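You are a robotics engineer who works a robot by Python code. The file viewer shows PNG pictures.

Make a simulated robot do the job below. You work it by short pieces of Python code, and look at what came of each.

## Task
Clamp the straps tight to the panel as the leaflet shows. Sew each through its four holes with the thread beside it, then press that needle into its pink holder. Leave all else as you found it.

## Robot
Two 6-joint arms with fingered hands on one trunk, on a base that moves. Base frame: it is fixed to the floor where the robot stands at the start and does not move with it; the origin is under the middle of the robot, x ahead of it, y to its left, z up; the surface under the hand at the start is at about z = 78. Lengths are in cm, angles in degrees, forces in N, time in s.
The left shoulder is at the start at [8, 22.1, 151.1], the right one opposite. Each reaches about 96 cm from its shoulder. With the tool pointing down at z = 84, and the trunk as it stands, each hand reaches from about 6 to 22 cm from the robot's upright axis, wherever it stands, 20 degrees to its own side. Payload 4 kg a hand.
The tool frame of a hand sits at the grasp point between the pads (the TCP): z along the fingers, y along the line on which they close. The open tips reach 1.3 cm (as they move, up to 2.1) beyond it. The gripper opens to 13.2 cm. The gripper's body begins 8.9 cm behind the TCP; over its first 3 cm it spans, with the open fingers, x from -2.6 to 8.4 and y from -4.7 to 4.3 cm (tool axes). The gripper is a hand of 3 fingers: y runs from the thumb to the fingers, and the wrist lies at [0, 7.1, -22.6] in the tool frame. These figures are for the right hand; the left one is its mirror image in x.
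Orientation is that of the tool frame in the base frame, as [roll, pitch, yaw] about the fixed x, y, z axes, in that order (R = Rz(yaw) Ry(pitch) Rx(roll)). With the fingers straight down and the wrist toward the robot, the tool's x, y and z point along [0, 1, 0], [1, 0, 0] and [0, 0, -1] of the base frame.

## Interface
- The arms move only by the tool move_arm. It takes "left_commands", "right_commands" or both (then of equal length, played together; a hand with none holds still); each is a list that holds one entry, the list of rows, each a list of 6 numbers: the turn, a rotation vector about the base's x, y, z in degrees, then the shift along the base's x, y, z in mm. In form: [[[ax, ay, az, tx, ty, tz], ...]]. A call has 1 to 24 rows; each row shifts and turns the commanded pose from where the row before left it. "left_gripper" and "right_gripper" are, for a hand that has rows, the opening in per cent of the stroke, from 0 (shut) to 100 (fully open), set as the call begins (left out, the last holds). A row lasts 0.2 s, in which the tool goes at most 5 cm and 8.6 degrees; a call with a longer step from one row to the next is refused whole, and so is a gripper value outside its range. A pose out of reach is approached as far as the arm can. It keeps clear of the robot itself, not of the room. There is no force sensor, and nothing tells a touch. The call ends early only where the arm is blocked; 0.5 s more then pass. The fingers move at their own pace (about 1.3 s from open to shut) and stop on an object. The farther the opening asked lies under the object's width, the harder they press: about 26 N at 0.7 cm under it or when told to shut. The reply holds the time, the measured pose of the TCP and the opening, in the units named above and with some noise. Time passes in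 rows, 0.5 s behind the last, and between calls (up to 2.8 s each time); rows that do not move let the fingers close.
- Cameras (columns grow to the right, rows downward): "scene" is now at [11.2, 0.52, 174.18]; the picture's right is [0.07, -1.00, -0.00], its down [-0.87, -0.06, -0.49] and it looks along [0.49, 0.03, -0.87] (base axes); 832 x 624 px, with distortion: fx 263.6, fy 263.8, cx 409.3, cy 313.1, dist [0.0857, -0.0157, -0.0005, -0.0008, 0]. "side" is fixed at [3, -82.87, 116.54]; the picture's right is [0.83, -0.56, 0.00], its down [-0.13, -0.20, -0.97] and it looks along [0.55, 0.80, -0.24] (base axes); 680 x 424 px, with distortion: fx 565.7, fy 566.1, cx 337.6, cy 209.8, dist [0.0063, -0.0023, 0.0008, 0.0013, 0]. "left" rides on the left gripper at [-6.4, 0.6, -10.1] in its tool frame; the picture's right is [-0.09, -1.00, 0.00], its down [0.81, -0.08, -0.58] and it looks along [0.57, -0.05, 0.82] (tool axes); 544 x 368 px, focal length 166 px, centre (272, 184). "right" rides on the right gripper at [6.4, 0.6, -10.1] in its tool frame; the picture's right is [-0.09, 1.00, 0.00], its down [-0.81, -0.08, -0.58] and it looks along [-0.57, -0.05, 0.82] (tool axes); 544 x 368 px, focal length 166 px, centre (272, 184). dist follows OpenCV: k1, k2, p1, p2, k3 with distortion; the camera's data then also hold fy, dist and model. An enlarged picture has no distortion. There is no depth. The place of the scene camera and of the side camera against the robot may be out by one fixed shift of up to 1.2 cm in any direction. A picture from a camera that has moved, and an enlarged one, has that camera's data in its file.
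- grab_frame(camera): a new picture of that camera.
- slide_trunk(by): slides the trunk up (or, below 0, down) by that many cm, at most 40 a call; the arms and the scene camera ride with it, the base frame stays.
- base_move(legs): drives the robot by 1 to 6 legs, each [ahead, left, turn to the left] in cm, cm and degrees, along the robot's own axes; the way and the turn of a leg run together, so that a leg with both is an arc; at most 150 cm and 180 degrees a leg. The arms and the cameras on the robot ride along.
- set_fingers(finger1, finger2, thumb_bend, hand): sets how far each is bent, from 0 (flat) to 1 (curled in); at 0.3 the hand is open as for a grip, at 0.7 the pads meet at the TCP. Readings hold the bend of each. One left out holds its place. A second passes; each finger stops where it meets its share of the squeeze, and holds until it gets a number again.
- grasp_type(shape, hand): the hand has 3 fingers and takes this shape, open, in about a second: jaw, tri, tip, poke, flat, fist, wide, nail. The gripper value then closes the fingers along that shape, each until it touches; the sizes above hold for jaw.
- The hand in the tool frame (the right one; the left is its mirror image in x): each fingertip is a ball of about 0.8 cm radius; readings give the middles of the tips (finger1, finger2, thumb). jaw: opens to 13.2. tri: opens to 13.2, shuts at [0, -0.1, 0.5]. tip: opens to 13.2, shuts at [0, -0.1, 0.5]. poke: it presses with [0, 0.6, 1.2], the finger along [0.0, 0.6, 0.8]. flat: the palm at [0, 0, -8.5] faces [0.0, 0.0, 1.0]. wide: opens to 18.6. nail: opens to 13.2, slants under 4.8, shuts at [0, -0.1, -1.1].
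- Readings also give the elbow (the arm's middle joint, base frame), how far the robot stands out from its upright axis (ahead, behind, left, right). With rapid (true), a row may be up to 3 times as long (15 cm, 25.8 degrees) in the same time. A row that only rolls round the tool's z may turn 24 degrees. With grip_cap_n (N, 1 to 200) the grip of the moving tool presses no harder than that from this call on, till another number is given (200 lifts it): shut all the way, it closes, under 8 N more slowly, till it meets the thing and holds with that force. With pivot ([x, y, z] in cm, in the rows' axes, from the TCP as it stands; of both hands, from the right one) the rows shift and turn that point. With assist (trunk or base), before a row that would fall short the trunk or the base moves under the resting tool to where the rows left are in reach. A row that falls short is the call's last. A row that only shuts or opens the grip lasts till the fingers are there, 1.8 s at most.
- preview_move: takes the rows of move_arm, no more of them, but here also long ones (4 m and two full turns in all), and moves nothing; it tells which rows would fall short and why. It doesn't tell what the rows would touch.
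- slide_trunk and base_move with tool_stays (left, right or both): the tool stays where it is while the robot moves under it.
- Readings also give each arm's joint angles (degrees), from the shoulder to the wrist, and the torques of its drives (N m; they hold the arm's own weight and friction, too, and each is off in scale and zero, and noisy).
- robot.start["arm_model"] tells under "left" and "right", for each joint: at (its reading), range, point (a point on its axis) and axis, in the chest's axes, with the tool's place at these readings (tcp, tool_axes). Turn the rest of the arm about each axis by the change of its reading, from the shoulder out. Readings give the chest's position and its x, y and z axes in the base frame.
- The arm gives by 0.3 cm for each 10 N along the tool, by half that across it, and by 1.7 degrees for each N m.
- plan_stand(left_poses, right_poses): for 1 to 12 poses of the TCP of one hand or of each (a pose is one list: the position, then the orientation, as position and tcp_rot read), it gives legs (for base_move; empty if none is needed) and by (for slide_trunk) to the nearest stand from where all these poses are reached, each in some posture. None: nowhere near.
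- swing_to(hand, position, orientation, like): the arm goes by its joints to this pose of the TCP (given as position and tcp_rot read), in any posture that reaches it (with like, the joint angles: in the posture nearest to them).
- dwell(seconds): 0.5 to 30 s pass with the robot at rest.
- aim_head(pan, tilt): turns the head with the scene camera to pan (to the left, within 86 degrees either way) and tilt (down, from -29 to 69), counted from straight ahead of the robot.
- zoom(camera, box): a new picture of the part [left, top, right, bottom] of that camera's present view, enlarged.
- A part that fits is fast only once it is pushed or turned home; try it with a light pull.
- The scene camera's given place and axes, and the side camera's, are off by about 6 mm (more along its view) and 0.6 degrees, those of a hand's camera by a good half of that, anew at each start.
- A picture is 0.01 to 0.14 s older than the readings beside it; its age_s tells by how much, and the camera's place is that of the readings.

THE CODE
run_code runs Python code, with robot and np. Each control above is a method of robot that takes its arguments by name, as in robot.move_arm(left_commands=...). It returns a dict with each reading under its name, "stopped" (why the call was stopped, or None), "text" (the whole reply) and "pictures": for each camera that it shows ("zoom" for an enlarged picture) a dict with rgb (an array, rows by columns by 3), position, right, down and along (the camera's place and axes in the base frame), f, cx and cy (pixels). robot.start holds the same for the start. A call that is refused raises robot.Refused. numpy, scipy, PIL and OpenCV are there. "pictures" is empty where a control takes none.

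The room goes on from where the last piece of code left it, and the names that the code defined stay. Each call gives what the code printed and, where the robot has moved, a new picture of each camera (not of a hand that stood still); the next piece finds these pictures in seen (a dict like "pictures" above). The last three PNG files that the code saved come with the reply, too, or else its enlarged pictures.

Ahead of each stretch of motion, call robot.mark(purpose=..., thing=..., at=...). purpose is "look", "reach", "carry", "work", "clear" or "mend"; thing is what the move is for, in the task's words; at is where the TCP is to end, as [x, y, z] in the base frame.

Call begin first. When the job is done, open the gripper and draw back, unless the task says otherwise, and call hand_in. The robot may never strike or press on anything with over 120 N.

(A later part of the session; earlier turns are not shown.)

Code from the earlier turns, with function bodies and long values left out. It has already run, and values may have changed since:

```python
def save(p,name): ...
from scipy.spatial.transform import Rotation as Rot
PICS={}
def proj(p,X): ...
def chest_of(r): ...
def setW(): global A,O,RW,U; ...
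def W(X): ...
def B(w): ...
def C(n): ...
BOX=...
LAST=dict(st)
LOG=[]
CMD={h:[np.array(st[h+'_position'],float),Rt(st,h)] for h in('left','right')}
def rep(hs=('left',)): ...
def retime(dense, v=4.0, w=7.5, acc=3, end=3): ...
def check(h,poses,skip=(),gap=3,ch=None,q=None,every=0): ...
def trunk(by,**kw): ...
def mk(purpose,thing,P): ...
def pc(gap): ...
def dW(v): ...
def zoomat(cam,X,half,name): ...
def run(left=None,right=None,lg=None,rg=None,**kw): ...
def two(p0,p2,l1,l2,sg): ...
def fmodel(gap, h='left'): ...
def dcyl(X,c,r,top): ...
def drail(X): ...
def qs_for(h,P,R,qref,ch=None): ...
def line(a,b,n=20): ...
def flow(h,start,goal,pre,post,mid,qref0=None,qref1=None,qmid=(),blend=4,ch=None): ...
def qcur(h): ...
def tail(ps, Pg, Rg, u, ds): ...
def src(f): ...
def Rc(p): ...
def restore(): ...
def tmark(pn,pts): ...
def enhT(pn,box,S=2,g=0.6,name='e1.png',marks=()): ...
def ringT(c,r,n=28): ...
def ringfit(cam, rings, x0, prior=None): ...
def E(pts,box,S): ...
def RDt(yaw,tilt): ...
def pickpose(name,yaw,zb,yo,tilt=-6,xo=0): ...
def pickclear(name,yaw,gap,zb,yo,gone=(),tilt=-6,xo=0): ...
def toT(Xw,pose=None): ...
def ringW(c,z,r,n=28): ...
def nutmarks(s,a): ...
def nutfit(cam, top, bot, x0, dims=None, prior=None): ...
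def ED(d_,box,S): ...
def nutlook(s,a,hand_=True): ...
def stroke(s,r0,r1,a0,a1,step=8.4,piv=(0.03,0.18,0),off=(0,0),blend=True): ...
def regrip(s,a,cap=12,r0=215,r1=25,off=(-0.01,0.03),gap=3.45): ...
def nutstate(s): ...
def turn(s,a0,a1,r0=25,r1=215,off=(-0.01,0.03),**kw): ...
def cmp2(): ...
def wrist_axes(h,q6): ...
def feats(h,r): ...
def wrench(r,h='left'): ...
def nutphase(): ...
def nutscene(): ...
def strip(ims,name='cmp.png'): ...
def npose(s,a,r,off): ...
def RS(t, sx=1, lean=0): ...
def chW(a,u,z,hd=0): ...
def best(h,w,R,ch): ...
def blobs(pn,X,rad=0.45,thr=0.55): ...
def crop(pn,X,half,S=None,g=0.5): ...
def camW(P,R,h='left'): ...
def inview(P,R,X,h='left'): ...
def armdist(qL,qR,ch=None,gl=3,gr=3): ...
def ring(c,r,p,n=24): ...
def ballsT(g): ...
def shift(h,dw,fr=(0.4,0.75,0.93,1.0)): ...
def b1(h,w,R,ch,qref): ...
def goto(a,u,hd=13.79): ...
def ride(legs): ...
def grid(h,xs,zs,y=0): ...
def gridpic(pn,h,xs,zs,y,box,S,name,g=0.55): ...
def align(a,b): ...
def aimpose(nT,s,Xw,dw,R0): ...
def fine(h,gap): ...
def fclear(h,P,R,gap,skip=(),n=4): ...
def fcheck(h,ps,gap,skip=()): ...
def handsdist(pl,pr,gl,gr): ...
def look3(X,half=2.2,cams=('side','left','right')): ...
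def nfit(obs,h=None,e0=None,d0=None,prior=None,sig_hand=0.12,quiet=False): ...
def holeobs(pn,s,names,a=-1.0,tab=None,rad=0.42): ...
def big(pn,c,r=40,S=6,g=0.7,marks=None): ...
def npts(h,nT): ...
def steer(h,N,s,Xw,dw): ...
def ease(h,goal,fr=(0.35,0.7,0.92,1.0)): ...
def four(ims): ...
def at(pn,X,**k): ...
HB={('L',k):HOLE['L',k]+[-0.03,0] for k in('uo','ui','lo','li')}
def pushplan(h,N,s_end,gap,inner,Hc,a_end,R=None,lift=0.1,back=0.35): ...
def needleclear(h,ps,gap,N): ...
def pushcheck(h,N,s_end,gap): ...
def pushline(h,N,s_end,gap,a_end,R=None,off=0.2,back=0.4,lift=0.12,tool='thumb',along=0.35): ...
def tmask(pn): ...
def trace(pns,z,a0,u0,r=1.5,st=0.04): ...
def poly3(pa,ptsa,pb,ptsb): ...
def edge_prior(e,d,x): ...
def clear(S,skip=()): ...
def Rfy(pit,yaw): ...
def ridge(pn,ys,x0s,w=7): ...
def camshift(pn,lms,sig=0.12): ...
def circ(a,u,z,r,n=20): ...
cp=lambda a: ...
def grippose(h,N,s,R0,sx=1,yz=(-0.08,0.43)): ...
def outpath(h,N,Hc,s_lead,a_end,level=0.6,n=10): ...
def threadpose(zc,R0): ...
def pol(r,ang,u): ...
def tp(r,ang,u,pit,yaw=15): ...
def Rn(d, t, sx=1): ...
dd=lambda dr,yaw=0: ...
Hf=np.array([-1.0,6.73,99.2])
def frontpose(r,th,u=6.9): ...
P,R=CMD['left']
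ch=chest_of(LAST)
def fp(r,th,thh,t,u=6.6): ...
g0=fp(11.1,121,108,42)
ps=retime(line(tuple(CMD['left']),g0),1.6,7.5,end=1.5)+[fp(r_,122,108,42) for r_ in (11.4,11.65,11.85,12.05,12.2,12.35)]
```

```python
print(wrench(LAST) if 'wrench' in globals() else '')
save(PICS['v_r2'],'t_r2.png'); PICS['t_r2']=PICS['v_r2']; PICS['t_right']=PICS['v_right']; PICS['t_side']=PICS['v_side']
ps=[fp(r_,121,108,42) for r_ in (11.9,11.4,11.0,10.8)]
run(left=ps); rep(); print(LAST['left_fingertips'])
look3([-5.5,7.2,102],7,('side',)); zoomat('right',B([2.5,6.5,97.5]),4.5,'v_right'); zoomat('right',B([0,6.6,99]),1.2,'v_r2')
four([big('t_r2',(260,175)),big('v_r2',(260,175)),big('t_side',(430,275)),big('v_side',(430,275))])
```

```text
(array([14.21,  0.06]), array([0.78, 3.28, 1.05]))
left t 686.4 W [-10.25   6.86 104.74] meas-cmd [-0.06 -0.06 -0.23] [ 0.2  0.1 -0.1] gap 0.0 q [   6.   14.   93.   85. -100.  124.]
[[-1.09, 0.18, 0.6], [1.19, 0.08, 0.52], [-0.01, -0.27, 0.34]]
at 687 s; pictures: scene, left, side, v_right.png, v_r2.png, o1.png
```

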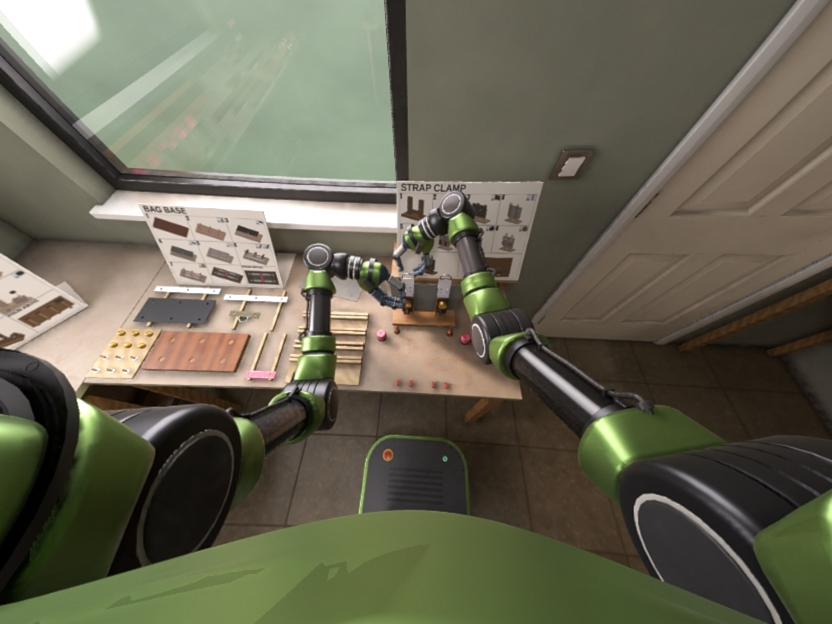

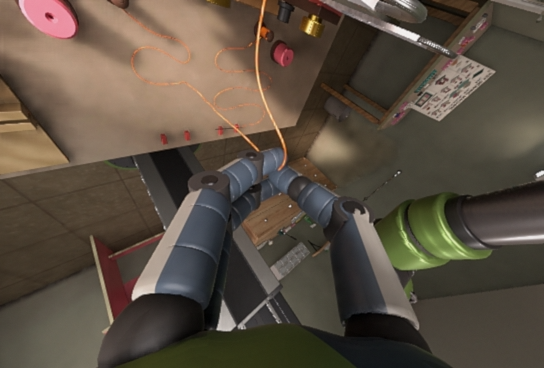

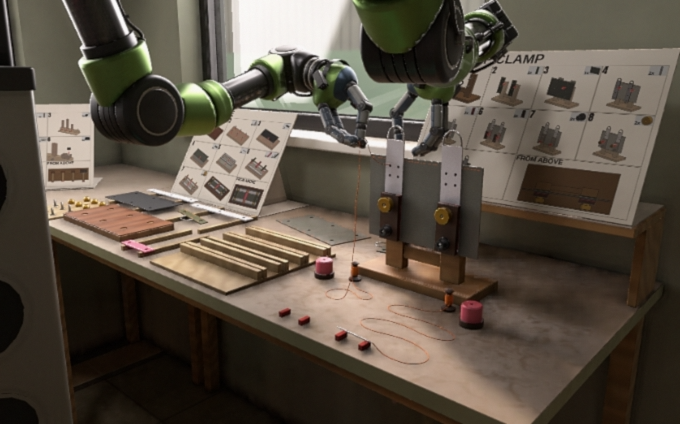

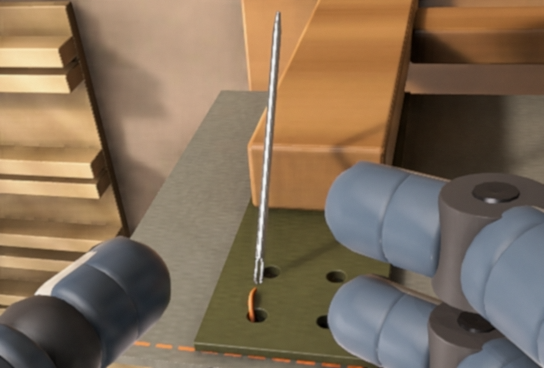

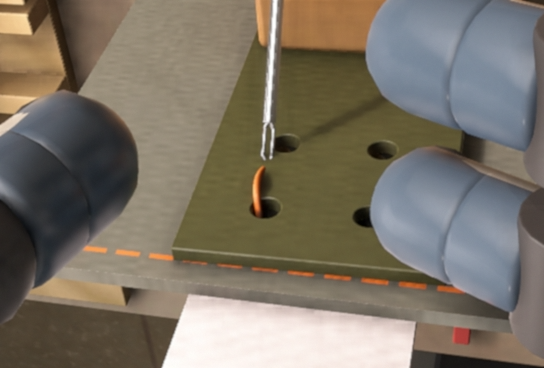

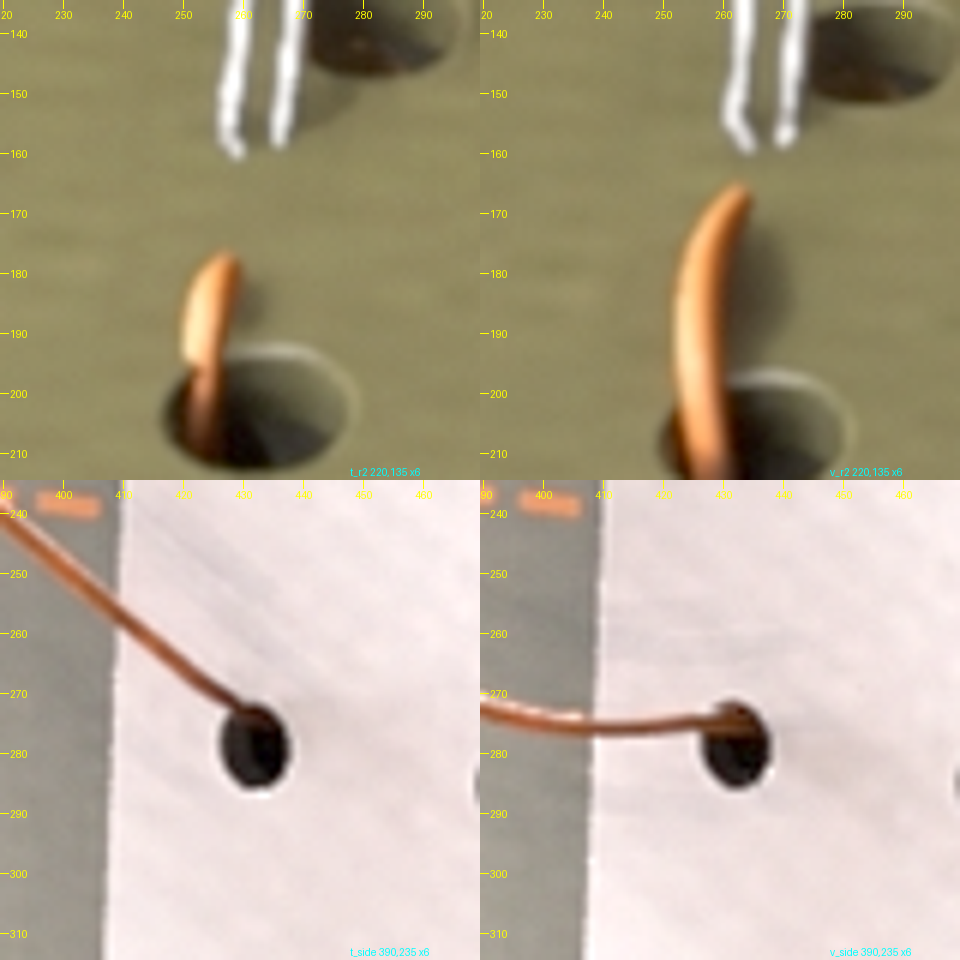

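```python
zoomat('right',B([5,6.5,95.5]),1.2,'v_r3')
four([big('v_right',(276,30)),big('v_right',(260,280)),big('v_r2',(268,140)),big('v_r3',(272,184),160,3)])
```

```text
at 690 s; pictures: v_r3.png, o1.png
```

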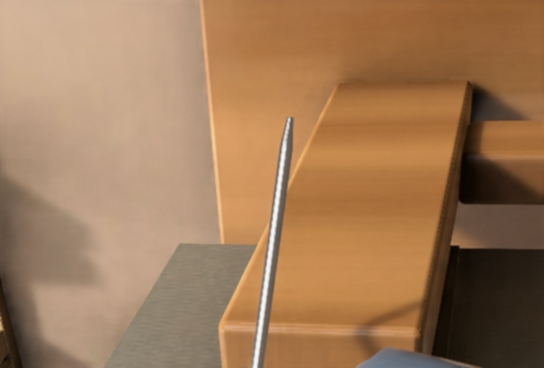

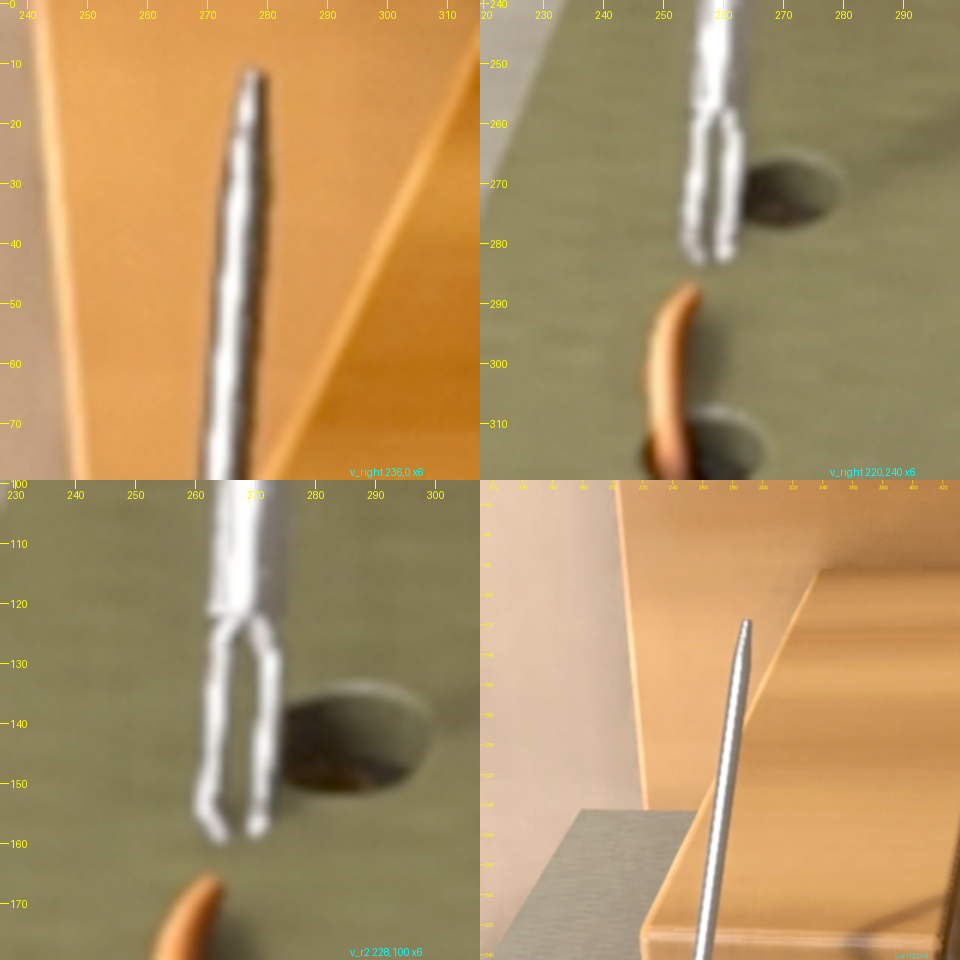

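```python
obs=[('v_r2',np.r_[-0.2,HB['L','uo']],(265.5,208),1.0),('v_r2',np.r_[-0.2,HB['L','lo']],(285,143),1.0),('v_r2',np.r_[-0.2,HB['L','li']],(382,150),1.0),
     ('v_r2','eye',(266.5,163),2.5),('v_r2','sh',(268.5,122),1.0),('v_r3','tip',(289.5,117),1.0),('v_r3','on',(260,345)),('v_r2','on',(269.5,102))]
N=nfit(obs,'right',B([-0.2,6.8,98.1]),dW([0.85,0,-0.5]),prior=lambda e,d,x:[(W(e+0.08*d)[0]+0.2)/0.03])
print('droop',np.degrees(np.arcsin(-N['d'][2])))
ch=chest_of(LAST)
for sx in (1,-1):
 for s in (3.4,4.4,5.5):
  for t in (-50,-35,-20,0,15):
    row=[]
    for dr in (8,14,20,26,32):
        R=Rn(dd(dr),t,sx); P=N['e']+s*N['d']-R@[0,-0.08,0.43]; c=fclear('right',P,R,1.5,n=1)[0]
        b=b1('right',W(P),R,ch,qcur('right')) if c[0]>0 else None
        row.append(f"{dr}:{c[0]}{c[1][:4]}/{c[2][:3]} m{b[0] if b else '-'}")
    print(sx,s,t,' '.join(row))
```

```text
eye [-0.27  7.04 98.04] tip [ 5.6   6.5  93.91] dir [0.815, -0.075, -0.574] 
  offs L [-0. -0.  0.] R [ 0.08  0.03 -0.05] side [0. 0. 0.] scene [0. 0. 0.] 
  res [-0.7 -0.5  0.6  0.1  0.1  0.3 -1.5  0.4  0.3 -0.2  0.9  0.1  2.9 -2.2 -0. ] sd [0.03 0.02 0.05 0.01 0.02]
   right tool frame: eye [-3.23 -0.12  5.34] tip [3.13 1.47 8.33] dir [0.883, 0.22, 0.415]
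droop 35.05037790332679
1 3.4 -50 8:-0.9sR/box m- 14:-0.5leaf/cam m- 20:-1.4leaf/cam m- 26:-2.3leaf/cam m- 32:-3.1leaf/cam m-
1 3.4 -35 8:-0.0post/fin m- 14:0.1leaf/cam m32 20:-1.0leaf/cam m- 26:-2.1leaf/cam m- 32:-3.2leaf/cam m-
1 3.4 -20 8:0.0sL/box m- 14:0.4post/fin m31 20:-0.7leaf/cam m- 26:-2.0leaf/cam m- 32:-3.2leaf/cam m-
1 3.4 0 8:0.2sL/box m30 14:0.7gL/hub m30 20:-0.5leaf/cam m- 26:-1.9leaf/cam m- 32:-3.2leaf/cam m-
1 3.4 15 8:0.5post/thu m30 14:0.5post/thu m- 20:-0.6leaf/cam m- 26:-1.9leaf/cam m- 32:-3.2leaf/cam m-
1 4.4 -50 8:-0.8post/fin m- 14:-1.5leaf/cam m- 20:-2.4leaf/cam m- 26:-3.3leaf/cam m- 32:-4.1leaf/cam m-
1 4.4 -35 8:-0.5post/fin m- 14:-0.9leaf/cam m- 20:-2.0leaf/cam m- 26:-3.1leaf/cam m- 32:-4.2leaf/cam m-
1 4.4 -20 8:-0.2post/fin m- 14:-0.4leaf/cam m- 20:-1.7leaf/cam m- 26:-3.0leaf/cam m- 32:-4.2leaf/cam m-
1 4.4 0 8:-0.0sL/box m- 14:-0.0leaf/cam m- 20:-1.5leaf/cam m- 26:-2.9leaf/cam m- 32:-4.2leaf/cam m-
1 4.4 15 8:0.6post/thu m29 14:-0.1leaf/cam m- 20:-1.6leaf/cam m- 26:-2.9leaf/cam m- 32:-4.2leaf/cam m-
1 5.5 -50 8:-1.6leaf/cam m- 14:-2.6leaf/cam m- 20:-3.5leaf/cam m- 26:-4.4leaf/cam m- 32:-5.2leaf/cam m-
1 5.5 -35 8:-0.7leaf/cam m- 14:-1.9leaf/cam m- 20:-3.1leaf/cam m- 26:-4.2leaf/cam m- 32:-5.2leaf/cam m-
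1 5.5 -20 8:-0.1leaf/cam m- 14:-1.5leaf/cam m- 20:-2.8leaf/cam m- 26:-4.1leaf/cam m- 32:-5.3leaf/cam m-
1 5.5 0 8:0.3post/fin m34 14:-1.1leaf/cam m- 20:-2.6leaf/cam m- 26:-4.0leaf/cam m- 32:-5.3leaf/cam m-
1 5.5 15 8:0.2leaf/cam m10 14:-1.2leaf/cam m- 20:-2.7leaf/cam m- 26:-4.0leaf/cam m- 32:-5.3leaf/cam m-
-1 3.4 -50 8:-0.3post/thu m- 14:-0.3post/thu m- 20:-0.7sR/cam m- 26:-0.3post/thu m- 32:-0.9leaf/wri m-
-1 3.4 -35 8:0.0post/thu m- 14:-0.0post/thu m- 20:-0.0post/thu m- 26:0.0post/thu m- 32:-1.0leaf/wri m-
-1 3.4 -20 8:0.4post/thu m11 14:0.3sL/cam m- 20:0.4post/thu m- 26:0.4post/thu m- 32:-1.0leaf/wri m-
-1 3.4 0 8:0.7gL/fin m- 14:0.7gL/fin m- 20:0.8gL/fin m- 26:0.8gL/fin m- 32:-1.0leaf/wri m-
-1 3.4 15 8:0.4post/fin m- 14:0.5post/fin m- 20:0.6gL/fin m- 26:0.6gL/fin m- 32:-0.5leaf/box m-
-1 4.4 -50 8:0.3post/thu m21 14:-0.6sR/cam m- 20:-0.7sR/cam m- 26:-0.5leaf/box m- 32:-1.9leaf/wri m-
-1 4.4 -35 8:0.3post/thu m16 14:0.2post/thu m19 20:0.2post/thu m- 26:-0.3leaf/box m- 32:-2.0leaf/wri m-
-1 4.4 -20 8:-0.3sL/cam m- 14:-0.1sL/cam m- 20:0.4post/thu m- 26:-0.2leaf/box m- 32:-2.0leaf/wri m-
-1 4.4 0 8:-0.1sL/cam m- 14:0.2sL/cam m- 20:0.6post/fin m- 26:-0.2leaf/box m- 32:-2.0leaf/wri m-
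-1 4.4 15 8:-0.0post/fin m- 14:0.1post/fin m- 20:0.1post/fin m- 26:-0.2leaf/box m- 32:-1.4leaf/box m-
-1 5.5 -50 8:-0.4sR/cam m- 14:-0.9sR/cam m- 20:-0.7leaf/box m- 26:-1.6leaf/box m- 32:-3.0leaf/wri m-
-1 5.5 -35 8:1.1post/fin m20 14:0.7leaf/box m- 20:-0.4leaf/box m- 26:-1.4leaf/box m- 32:-3.1leaf/wri m-
-1 5.5 -20 8:-1.0sL/cam m- 14:0.1sL/cam m- 20:-0.2leaf/box m- 26:-1.3leaf/box m- 32:-3.1leaf/wri m-
-1 5.5 0 8:-0.9sL/cam m- 14:0.3sL/cam m- 20:-0.0leaf/box m- 26:-1.3leaf/box m- 32:-3.1leaf/wri m-
-1 5.5 15 8:0.1post/fin m- 14:0.1post/fin m- 20:-0.1leaf/box m- 26:-1.3leaf/box m- 32:-2.5leaf/box m-
at 690 s; pictures: none, as the robot has not moved
```

```python
def Rtw(d,t,tilt):
    # hand with the needle in its x-y plane, rolled t about the needle, needle tilted 'tilt' deg about tool z
    R=Rn(d,t); return R@Rot.from_euler('z',tilt,degrees=True).as_matrix()
ch=chest_of(LAST)
for t in (65,75,85):
  for tilt in (0,8,15):
    R=Rtw(N['d'],t,tilt); P=N['e']+5.55*N['d']-R@[0,-0.08,0.43]
    out=[]
    for da,dz in ((0,-8),(0,-13),(5,0),(8,0)):
        c2=(ch[0]+dW([da,0,dz]),ch[1]); b=b1('left',W(P),R,c2,[6,51,20,44,-105,-81]); out.append(b and (b[0],b[1][2],b[1][4]))
    print(t,tilt,(R.T@N['d']).round(2),out,fclear('left',P,R,1.8,n=3))
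```

```text
65 0 [ 1. -0.  0.] [None, None, None, (6, 29, -109)] [(-0.6, 'leaflet', 'palm'), (0.5, 'postL', 'thumb'), (1.9, 'shelf', 'fing')]
65 8 [ 0.99 -0.14  0.  ] [None, (4, 21, -111), None, (7, 38, -108)] [(-3.3, 'leaflet', 'box'), (0.7, 'postL', 'thumb'), (2.2, 'shelf', 'fing')]
65 15 [ 0.97 -0.26  0.  ] [None, (3, 32, -112), (16, 18, -95), (9, 43, -106)] [(-3.2, 'leaflet', 'box'), (0.9, 'postL', 'thumb'), (2.0, 'shelf', 'thumb')]
75 0 [1. 0. 0.] [None, None, None, (8, 27, -107)] [(0.3, 'leaflet', 'fing'), (0.4, 'postL', 'thumb'), (1.9, 'shelf', 'fing')]
75 8 [ 0.99 -0.14  0.  ] [None, (3, 29, -112), None, (9, 36, -106)] [(0.6, 'postL', 'thumb'), (0.7, 'leaflet', 'fing'), (2.2, 'shelf', 'fing')]
75 15 [ 0.97 -0.26  0.  ] [None, (4, 36, -111), (10, 12, -91), (11, 42, -104)] [(0.8, 'postL', 'thumb'), (1.0, 'leaflet', 'thumb'), (2.4, 'shelf', 'thumb')]
85 0 [1. 0. 0.] [None, (4, 20, -111), None, (12, 22, -103)] [(0.1, 'postL', 'thumb'), (0.3, 'leaflet', 'fing'), (1.9, 'shelf', 'fing')]
85 8 [ 0.99 -0.14  0.  ] [None, (4, 33, -111), None, (12, 33, -103)] [(0.4, 'postL', 'thumb'), (0.8, 'leaflet', 'fing'), (2.2, 'shelf', 'fing')]
85 15 [ 0.97 -0.26  0.  ] [None, (6, 39, -109), None, (14, 40, -101)] [(0.7, 'postL', 'thumb'), (1.1, 'leaflet', 'thumb'), (2.5, 'shelf', 'fing')]
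at 690 s; pictures: none, as the robot has not moved
```

```python
print(sorted(set(tuple(W(np.r_[r['robot x, y, heading'][:2],0])[:2].round(0)) for r in LOG)))
res=[]
for t in (60,66,72,78,84):
  for tilt in (10,15,20):
   for tw in (4,8,12):
    R=Rtw(N['d'],t,tilt)@Rot.from_euler('y',tw,degrees=True).as_matrix(); P=N['e']+5.55*N['d']-R@[0,-0.08,0.43]
    out=[]
    for da,dz in ((0,0),(0,-6),(5,0)):
        c2=(ch[0]+dW([da,0,dz]),ch[1]); b=b1('left',W(P),R,c2,[6,51,20,44,-105,-81]); out.append(b and (b[0],b[1][2],b[1][4]))
    c=fclear('left',P,R,1.8,n=2)
    if c[0][0]>0.5 and any(out): print(t,tilt,tw,(R.T@N['d']).round(2),out,c)
```

```text
[(np.float64(-71.0), np.float64(7.0)), (np.float64(-67.0), np.float64(33.0)), (np.float64(-66.0), np.float64(26.0)), (np.float64(-61.0), np.float64(0.0))]
60 10 8 [ 0.98 -0.17  0.14] [None, (10, 30, -105), (10, 43, -105)] [(0.8, 'postL', 'thumb'), (1.3, 'leaflet', 'palm')]
60 10 12 [ 0.96 -0.17  0.2 ] [None, (7, 42, -108), (9, 52, -106)] [(0.8, 'postL', 'thumb'), (1.8, 'leaflet', 'hub')]
60 15 12 [ 0.94 -0.26  0.2 ] [(22, 24, -91), (9, 46, -106), (11, 54, -104)] [(1.0, 'postL', 'thumb'), (1.8, 'leaflet', 'thumb')]
60 20 12 [ 0.92 -0.34  0.2 ] [(24, 30, -91), (11, 48, -104), (13, 56, -102)] [(1.1, 'postL', 'thumb'), (1.4, 'leaflet', 'thumb')]
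66 10 4 [ 0.98 -0.17  0.07] [None, None, (13, 32, -102)] [(0.8, 'postL', 'thumb'), (1.4, 'leaflet', 'fing')]
66 10 8 [ 0.98 -0.17  0.14] [None, (11, 32, -104), (11, 43, -104)] [(0.8, 'postL', 'thumb'), (1.7, 'leaflet', 'hub')]
66 10 12 [ 0.96 -0.17  0.2 ] [None, (8, 43, -107), (10, 52, -105)] [(0.7, 'postL', 'thumb'), (1.8, 'leaflet', 'hub')]
66 15 4 [ 0.96 -0.26  0.07] [None, (15, 17, -97), (14, 37, -101)] [(0.9, 'postL', 'thumb'), (1.2, 'leaflet', 'thumb')]
66 15 8 [ 0.96 -0.26  0.13] [None, (12, 37, -103), (13, 46, -102)] [(0.9, 'postL', 'thumb'), (1.5, 'leaflet', 'thumb')]
66 15 12 [ 0.94 -0.26  0.2 ] [(23, 25, -91), (10, 47, -105), (12, 54, -103)] [(0.9, 'postL', 'thumb'), (1.9, 'leaflet', 'thumb')]
66 20 4 [ 0.94 -0.34  0.07] [None, (16, 27, -99), (16, 40, -99)] [(0.8, 'leaflet', 'thumb'), (1.1, 'postL', 'thumb')]
66 20 8 [ 0.93 -0.34  0.13] [None, (13, 40, -102), (15, 49, -100)] [(1.1, 'leaflet', 'thumb'), (1.1, 'postL', 'thumb')]
66 20 12 [ 0.92 -0.34  0.2 ] [(25, 31, -90), (12, 49, -103), (15, 56, -100)] [(1.1, 'postL', 'thumb'), (1.4, 'leaflet', 'thumb')]
72 10 4 [ 0.98 -0.17  0.07] [None, None, (15, 31, -100)] [(0.7, 'postL', 'thumb'), (1.5, 'leaflet', 'fing')]
72 10 8 [ 0.98 -0.17  0.14] [None, (12, 33, -103), (12, 43, -103)] [(0.7, 'postL', 'thumb'), (1.7, 'leaflet', 'hub')]
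72 10 12 [ 0.96 -0.17  0.2 ] [None, (10, 44, -105), (12, 51, -103)] [(0.6, 'postL', 'thumb'), (1.8, 'leaflet', 'hub')]
72 15 4 [ 0.96 -0.26  0.07] [None, (17, 20, -98), (16, 36, -99)] [(0.9, 'postL', 'thumb'), (1.3, 'leaflet', 'thumb')]
72 15 8 [ 0.96 -0.26  0.13] [None, (13, 38, -102), (14, 46, -101)] [(0.8, 'postL', 'thumb'), (1.6, 'leaflet', 'thumb')]
72 15 12 [ 0.94 -0.26  0.2 ] [(23, 25, -90), (12, 47, -103), (14, 54, -101)] [(0.8, 'postL', 'thumb'), (1.9, 'leaflet', 'thumb')]
72 20 4 [ 0.94 -0.34  0.07] [None, (17, 29, -98), (17, 40, -98)] [(0.9, 'leaflet', 'thumb'), (1.0, 'postL', 'thumb')]
72 20 8 [ 0.93 -0.34  0.13] [None, (14, 41, -101), (16, 49, -99)] [(1.0, 'postL', 'thumb'), (1.2, 'leaflet', 'thumb')]
72 20 12 [ 0.92 -0.34  0.2 ] [(26, 30, -89), (14, 50, -101), (17, 55, -98)] [(1.0, 'postL', 'thumb'), (1.5, 'leaflet', 'thumb')]
78 10 4 [ 0.98 -0.17  0.07] [None, None, (16, 30, -99)] [(0.6, 'postL', 'thumb'), (1.5, 'leaflet', 'fing')]
78 15 4 [ 0.96 -0.26  0.07] [None, (18, 22, -97), (17, 35, -98)] [(0.8, 'postL', 'thumb'), (1.4, 'leaflet', 'thumb')]
78 15 8 [ 0.96 -0.26  0.13] [None, (14, 38, -101), (16, 45, -99)] [(0.7, 'postL', 'thumb'), (1.7, 'leaflet', 'thumb')]
78 15 12 [ 0.94 -0.26  0.2 ] [(22, 24, -88), (13, 48, -102), (16, 53, -99)] [(0.7, 'postL', 'thumb'), (1.9, 'leaflet', 'fing')]
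78 20 4 [ 0.94 -0.34  0.07] [None, (18, 30, -97), (19, 39, -96)] [(1.0, 'leaflet', 'thumb'), (1.0, 'postL', 'thumb')]
78 20 8 [ 0.93 -0.34  0.13] [None, (16, 42, -99), (18, 48, -97)] [(0.9, 'postL', 'thumb'), (1.3, 'leaflet', 'thumb')]
78 20 12 [ 0.92 -0.34  0.2 ] [(28, 30, -87), (16, 50, -99), (19, 55, -96)] [(0.8, 'postL', 'thumb'), (1.6, 'leaflet', 'thumb')]
84 15 4 [ 0.96 -0.26  0.07] [None, (18, 23, -97), (19, 33, -96)] [(0.6, 'postL', 'thumb'), (1.5, 'leaflet', 'thumb')]
84 15 8 [ 0.96 -0.26  0.13] [None, (15, 39, -100), (18, 44, -97)] [(0.6, 'postL', 'thumb'), (1.8, 'leaflet', 'thumb')]
84 20 4 [ 0.94 -0.34  0.07] [None, (19, 30, -96), (20, 38, -95)] [(0.9, 'postL', 'thumb'), (1.1, 'leaflet', 'thumb')]
84 20 8 [ 0.93 -0.34  0.13] [None, (17, 42, -98), (20, 47, -95)] [(0.8, 'postL', 'thumb'), (1.4, 'leaflet', 'thumb')]
84 20 12 [ 0.92 -0.34  0.2 ] [(26, 28, -86), (17, 50, -98), (21, 54, -94)] [(0.7, 'postL', 'thumb'), (1.7, 'leaflet', 'thumb')]
at 690 s; pictures: none, as the robot has not moved
```

```python
RG=Rtw(N['d'],72,15)@Rot.from_euler('y',5,degrees=True).as_matrix(); PG=N['e']+5.55*N['d']-RG@[0,-0.08,0.43]; Ppre=PG-RG[:,2]*4.5
ch2=(ch[0]+[0,0,-7.0],ch[1])
P,R=CMD['left']
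dL=flow('left',(P,R),(Ppre,RG),-R[:,2]*2.0-R[:,1]*-1.2,-RG[:,2]*1.5,[B([-12,14,104]),B([-7,18,101]),B([0,17.5,99])],qref0=[6,14,100,85,-105,124],qref1=[2,42,37,27,-94,-85],qmid=[[14,-5,112,50,-85,20]],ch=ch2)
pL=retime(dL,4.2,8.3); q0=qs_for('left',P,R,qcur('left'),ch2); print(q0.round()); qL=check('left',pL,gap=2.2,ch=ch2,q=q0,every=3); fcheck('left',pL,2.2)
RRw=RS(-25,1,5); PRw=B([3.2,1.0,106.0]); pR=retime(line(tuple(CMD['right']),(PRw,RRw)),1.2,3); check('right',pR,gap=2.9,ch=ch2)
```

```text
[   6.   18.   99.   87. -101.  134.]
   0 [-10.1   8.2 105.4] [   7.   18.   99.   88. -102.  135.] [(6.7, 'sL', 'cam'), (8.1, 'pan', 'tip')]
   3 [-10.4  11.1 105.4] [  11.   11.  113.   83. -101.  122.] [(8.4, 'sL', 'tip'), (8.5, 'pan', 'tip')]
   6 [-11.2  13.1 104.4] [ 12.   1. 125.  74. -98. 101.] [(9.6, 'pan', 'tip'), (9.8, 'sL', 'tip')]
   9 [-10.5  15.1 103.2] [ 11.  -6. 131.  63. -94.  76.] [(9.6, 'pan', 'tip'), (10.0, 'sL', 'tip')]
   12 [ -8.7  16.6 102. ] [ 10. -10. 130.  54. -90.  49.] [(8.5, 'pan', 'tip'), (9.5, 'sL', 'tip')]
   15 [ -6.3  17.5 101. ] [ 10. -10. 126.  46. -89.  23.] [(7.4, 'pan', 'tip'), (9.0, 'sL', 'tip')]
   18 [ -3.5  17.7 100. ] [ 12.  -3. 118.  42. -95.  -3.] [(6.5, 'pan', 'tip'), (8.4, 'sL', 'tip')]
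   21 [-0.6 17.2 99.1] [  14.    7.  106.   38. -104.  -27.] [(5.3, 'pan', 'tip'), (7.4, 'gL', 'tip')]
   24 [ 2.2 15.9 98.2] [  13.   21.   87.   35. -111.  -52.] [(4.4, 'pan', 'tip'), (5.1, 'leaflet', 'tip')]
   27 [ 4.5 14.  97.3] [  10.   38.   57.   31. -112.  -78.] [(2.8, 'leaflet', 'tip'), (4.4, 'pan', 'tip')]
   30 [ 5.2 11.2 96.3] [   7.   53.   26.   29. -103.  -96.] [(1.6, 'leaflet', 'finger'), (2.3, 'shelf', 'tip')]
left 31 rows; ikerr 0.0 joint margin (np.float64(2.6), 26, array([  11.,   32.,   69.,   33., -112.,  -69.])) max step 18 end q [   7.   53.   26.   29. -103.  -96.] 
   clear [(1.6, 'leaflet', 'finger', 30), (2.3, 'shelf', 'tip', 30), (3.4, 'postL', 'tip', 30), (4.2, 'pan', 'tip', 25)]
  fine left [(1.7, 'leaflet', 'thumb', 30), (2.3, 'shelf', 'thumb', 30), (3.4, 'postL', 'thumb', 30), (4.1, 'pan', 'fing', 30), (4.4, 'gL', 'fing', 30)]
right 7 rows; ikerr 0.0 joint margin (np.float64(16.5), 6, array([ -7.,  39.,  77.,  66., -98., 119.])) max step 7 end q [ -7.  39.  77.  66. -98. 119.] 
   clear [(1.8, 'sR', 'finger', 5), (2.1, 'pan', 'tip', 0), (2.1, 'sL', 'tip', 0), (2.3, 'gL', 'tip', 0)]
at 690 s; pictures: none, as the robot has not moved
```

```python
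mk('mend','left needle',Ppre)
trunk(-7,tool_stays='both'); rep(('left','right')); print(LAST['chest position'])
run(left=pL[:12],lg=pc(4.0))
run(left=pL[12:],right=pR,lg=pc(1.9)); rep(('left','right'))
look3([2.7,6.7,96.0],4.6,('left','right'))
four([at('v_left',N['e']+0.5*N['d']),at('v_left',N['e']+7.2*N['d']),at('v_right',N['e']+0.4*N['d']),at('v_right',N['e']+7.2*N['d'])])
print([ (pn,proj(C(pn),N['e']+s*N['d']).round(1)) for pn in('v_left','v_right') for s in (0,0.78,7.2)])
```

```text
left t 692.0 W [-10.08   6.95 104.87] meas-cmd [ 0.11  0.02 -0.1 ] [0.2 0.  0. ] gap 0.0 q [   6.   17.  100.   87. -101.  135.]
right t 692.0 W [  3.59   5.76 102.75] meas-cmd [-0.01  0.16 -0.05] [-0.   0.1  0. ] gap 2.93 q [-14.  43.  68.  56. -97. 120.]
[11.63, -23.77, 139.06]
left t 699.7 W [ 5.4  11.19 96.  ] meas-cmd [ 0.22 -0.05 -0.32] [-0.1  0.1 -0.1] gap 1.8 q [   7.   51.   30.   29. -104.  -95.]
right t 699.7 W [  3.24   1.13 105.92] meas-cmd [ 0.04  0.13 -0.08] [0.  0.2 0.1] gap 2.93 q [ -7.  38.  78.  67. -99. 120.]
[('v_left', array([246.2,  18.3])), ('v_left', array([253.1,  59. ])), ('v_left', array([295.1, 304.2])), ('v_right', array([238.7, 325.8])), ('v_right', array([245.3, 295.9])), ('v_right', array([303.2,  35.1]))]
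at 700 s; pictures: scene, right, left, side, v_left.png, v_right.png, o1.png
```

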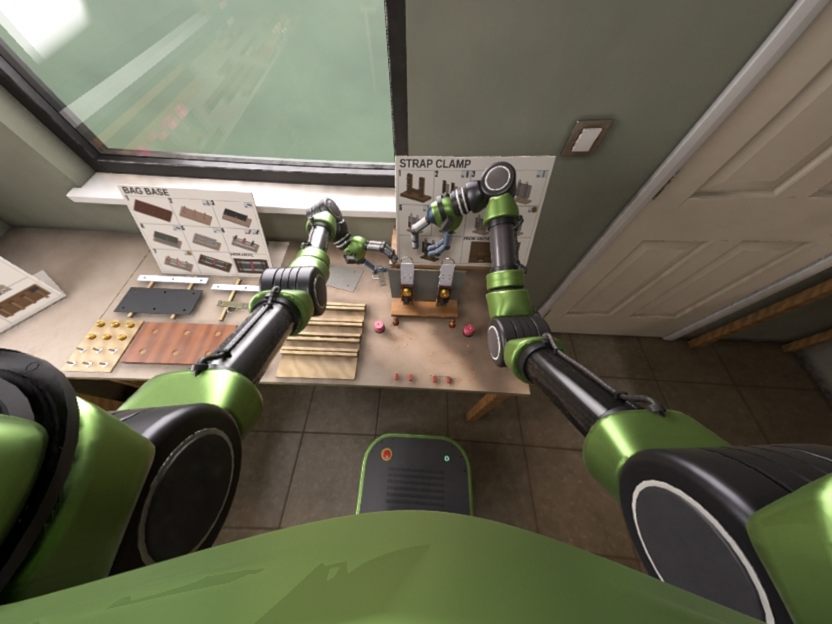

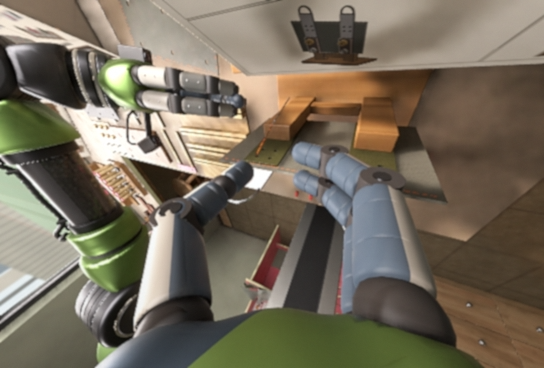

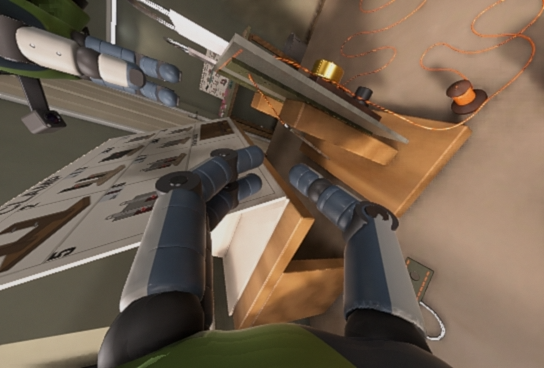

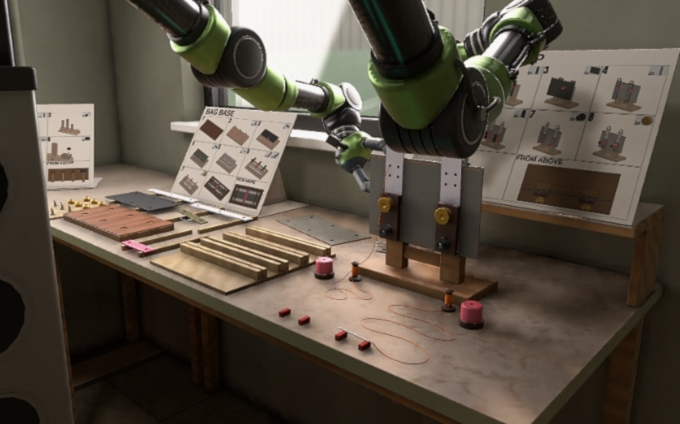

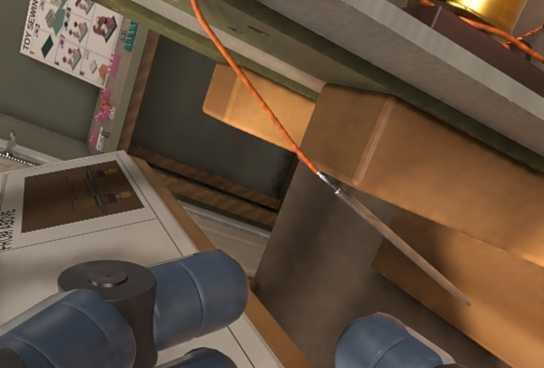

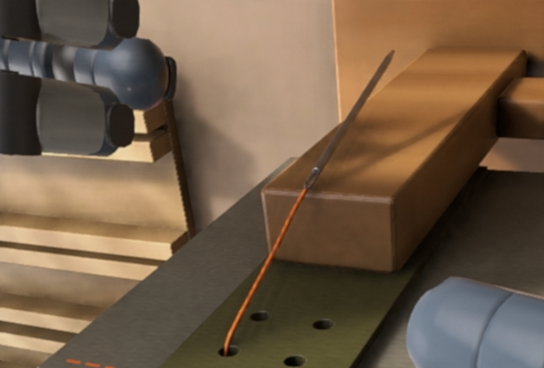

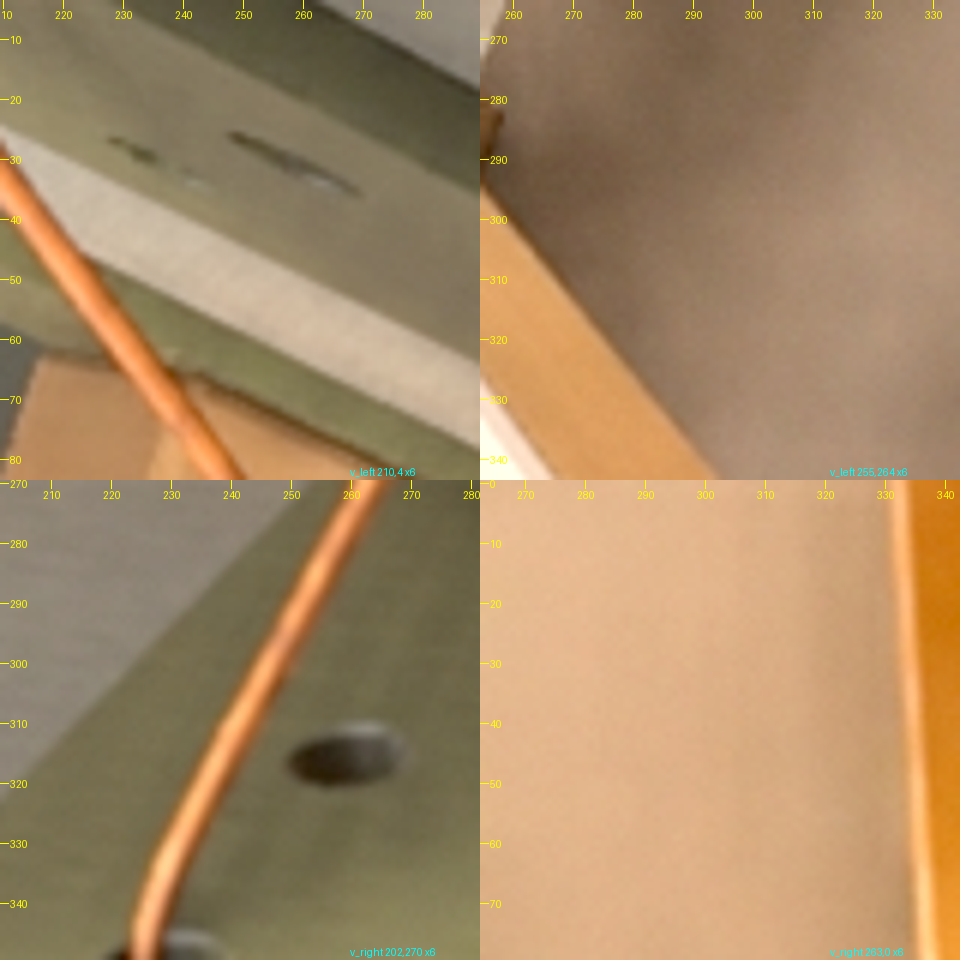

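```python
look3([1.2,6.6,96.5],3.4,('left','right')); rep(('left',))
print(PICS['v_left']['box'],PICS['v_right']['box'])
```

```text
left t 699.7 W [ 5.4  11.19 96.  ] meas-cmd [ 0.22 -0.05 -0.32] [-0.1  0.1 -0.1] gap 1.8 q [   7.   51.   30.   29. -104.  -95.]
[np.float64(212.02202694310208), np.float64(66.36131728031924), np.float64(332.1259959100983), np.float64(147.6081198168167)] [np.float64(220.5532165527235), np.float64(105.33418098255682), np.float64(311.21988321939017), np.float64(166.66751431589014)]
at 703 s; pictures: v_left.png, v_right.png
```

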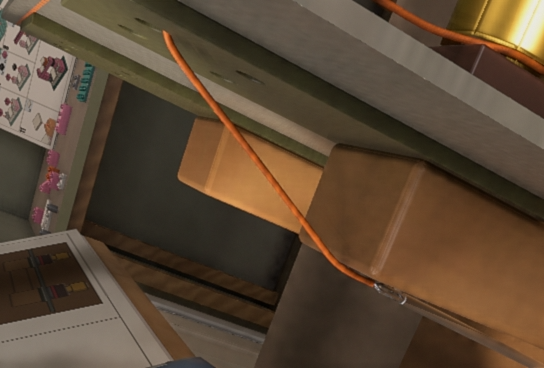

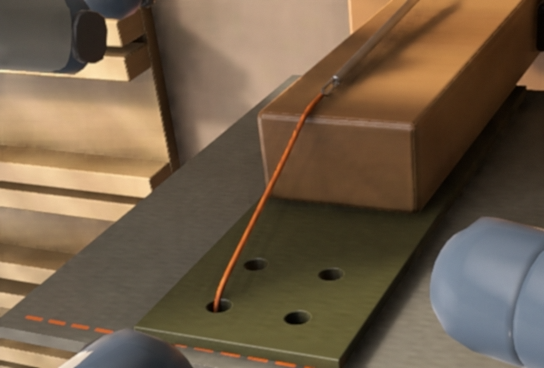

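```python
pa=ridge('v_right',[295,280,260,235,200,165,135,115],[218,222,232,246,262,280,295,304],6)
pb=ridge('v_left',[36,55,82,120,165,210,245,266],[167,175,195,225,260,295,320,338],7)
TH=poly3('v_right',pa,'v_left',pb)
print([(k,proj(C('v_right'),B(np.r_[-0.2,HB['L',k]])).round(1)) for k in('uo','lo','li','ui')], 'seen (219,305) (255,264) (330,275) (297,318)')
print(proj(C('v_left'),B(np.r_[-0.2,HB['L','uo']])).round(1), BOX['postL'])
ch=chest_of(LAST)
for yaw in (0,15,30):
 for t in (-15,0):
  for lean in (0,6,12):
   for zc in (95.7,96.3):
    R=Rot.from_rotvec([0,0,np.radians(yaw)]).as_matrix()@RS(t,1,lean)
    X=np.array([np.interp(zc,TH[::-1,2],TH[::-1,0]),np.interp(zc,TH[::-1,2],TH[::-1,1]),zc]); P=B(X)-R@[-0.6,0,0.48]
    c=sorted(fclear('right',P,R,1.6,n=3)+fclear('right',P,R,0.0,n=3))
    if c[0][0]>-0.3: print(yaw,t,lean,X.round(2),W(P).round(1),(b1('right',W(P),R,ch,qcur('right')) or [None])[0],c[:4])
```

```text
(218.5148364227938, 295) [-0.13  6.77 99.06] 0.0
(225.94304080786236, 280) [ 0.06  6.72 98.75] 0.0
(235.51359205061894, 260) [ 0.3   6.69 98.31] 0.0
(247.67965516574296, 235) [ 0.6   6.65 97.73] 0.0
(263.087162802472, 200) [ 0.97  6.68 96.83] 0.0
(281.5714691550858, 165) [ 1.39  6.61 95.94] 0.0
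(295.5861971549711, 135) [ 1.76  6.59 95.17] 0.0
(304.03425464356275, 115) [ 2.01  6.6  94.65] 0.0
[('uo', array([216.9, 303.5])), ('lo', array([254.5, 261.9])), ('li', array([329.5, 272.1])), ('ui', array([294.8, 315.5]))] seen (219,305) (255,264) (330,275) (297,318)
[158.4  28.6] ((-0.2, 2), (4, 8), (78, 94.4))
0 -15 12 [ 1.22  6.64 96.3 ] [ 1.9  6.6 96.6] 22 [(-0.1, 'gL', 'hub'), (-0.0, 'gL', 'fing'), (0.1, 'pan', 'hub'), (0.1, 'pan', 'hub')]
0 0 6 [ 1.22  6.64 96.3 ] [ 1.9  6.6 96.7] 20 [(-0.2, 'gL', 'hub'), (-0.2, 'gL', 'hub'), (-0.0, 'pan', 'hub'), (-0.0, 'pan', 'hub')]
0 0 12 [ 1.5   6.61 95.7 ] [ 2.2  6.6 96. ] 20 [(-0.0, 'sL', 'box'), (-0.0, 'sL', 'box'), (0.2, 'gL', 'hub'), (0.3, 'gL', 'fing')]
0 0 12 [ 1.22  6.64 96.3 ] [ 1.9  6.6 96.6] 19 [(-0.1, 'gL', 'hub'), (-0.0, 'gL', 'fing'), (0.1, 'pan', 'hub'), (0.1, 'pan', 'hub')]
15 -15 0 [ 1.22  6.64 96.3 ] [ 1.8  6.7 96.8] 17 [(-0.2, 'sL', 'box'), (-0.2, 'sL', 'box'), (0.2, 'gL', 'fing'), (0.4, 'gL', 'fing')]
15 -15 6 [ 1.5   6.61 95.7 ] [ 2.2  6.7 96.1] 16 [(-0.1, 'postL', 'fing'), (-0.1, 'sL', 'box'), (-0.1, 'sL', 'box'), (0.2, 'postL', 'fing')]
15 -15 6 [ 1.22  6.64 96.3 ] [ 1.9  6.7 96.7] 15 [(0.2, 'gL', 'fing'), (0.2, 'sL', 'box'), (0.2, 'sL', 'box'), (0.4, 'gL', 'fing')]
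15 -15 12 [ 1.5   6.61 95.7 ] [ 2.2  6.7 96. ] 15 [(-0.0, 'postL', 'fing'), (0.2, 'postL', 'fing'), (0.5, 'gL', 'fing'), (0.5, 'sL', 'box')]
15 -15 12 [ 1.22  6.64 96.3 ] [ 1.9  6.7 96.6] 14 [(0.2, 'gL', 'fing'), (0.4, 'gL', 'fing'), (0.4, 'pan', 'fing'), (0.6, 'pan', 'fing')]
15 0 6 [ 1.22  6.64 96.3 ] [ 1.8  6.8 96.7] 14 [(0.1, 'sL', 'box'), (0.1, 'sL', 'box'), (0.2, 'gL', 'fing'), (0.4, 'gL', 'fing')]
15 0 12 [ 1.5   6.61 95.7 ] [ 2.2  6.8 96. ] 14 [(0.0, 'sL', 'box'), (0.0, 'sL', 'box'), (0.4, 'postL', 'fing'), (0.4, 'postL', 'thumb')]
15 0 12 [ 1.22  6.64 96.3 ] [ 1.9  6.8 96.6] 13 [(0.2, 'gL', 'fing'), (0.4, 'gL', 'fing'), (0.4, 'pan', 'fing'), (0.5, 'sL', 'box')]
30 -15 6 [ 1.5   6.61 95.7 ] [ 2.1  6.8 96.1] 9 [(-0.1, 'postL', 'fing'), (0.0, 'pan', 'thumb'), (0.2, 'pan', 'thumb'), (0.2, 'postL', 'fing')]
30 -15 6 [ 1.22  6.64 96.3 ] [ 1.8  6.9 96.7] 8 [(0.0, 'pan', 'thumb'), (0.1, 'pan', 'thumb'), (0.3, 'gL', 'thumb'), (0.4, 'gL', 'fing')]
30 -15 12 [ 1.5   6.61 95.7 ] [ 2.1  6.9 96. ] None [(-0.0, 'postL', 'fing'), (0.2, 'postL', 'fing'), (0.4, 'pan', 'thumb'), (0.6, 'gL', 'thumb')]
30 -15 12 [ 1.22  6.64 96.3 ] [ 1.9  6.9 96.6] 11 [(0.3, 'gL', 'thumb'), (0.3, 'pan', 'thumb'), (0.4, 'pan', 'thumb'), (0.5, 'gL', 'fing')]
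30 0 12 [ 1.5   6.61 95.7 ] [ 2.1  6.9 96. ] 10 [(0.1, 'sL', 'box'), (0.1, 'sL', 'box'), (0.2, 'pan', 'thumb'), (0.3, 'pan', 'thumb')]
30 0 12 [ 1.22  6.64 96.3 ] [ 1.8  7.  96.6] 8 [(-0.0, 'pan', 'thumb'), (0.1, 'pan', 'thumb'), (0.3, 'gL', 'thumb'), (0.5, 'gL', 'fing')]
at 703 s; pictures: none, as the robot has not moved
```

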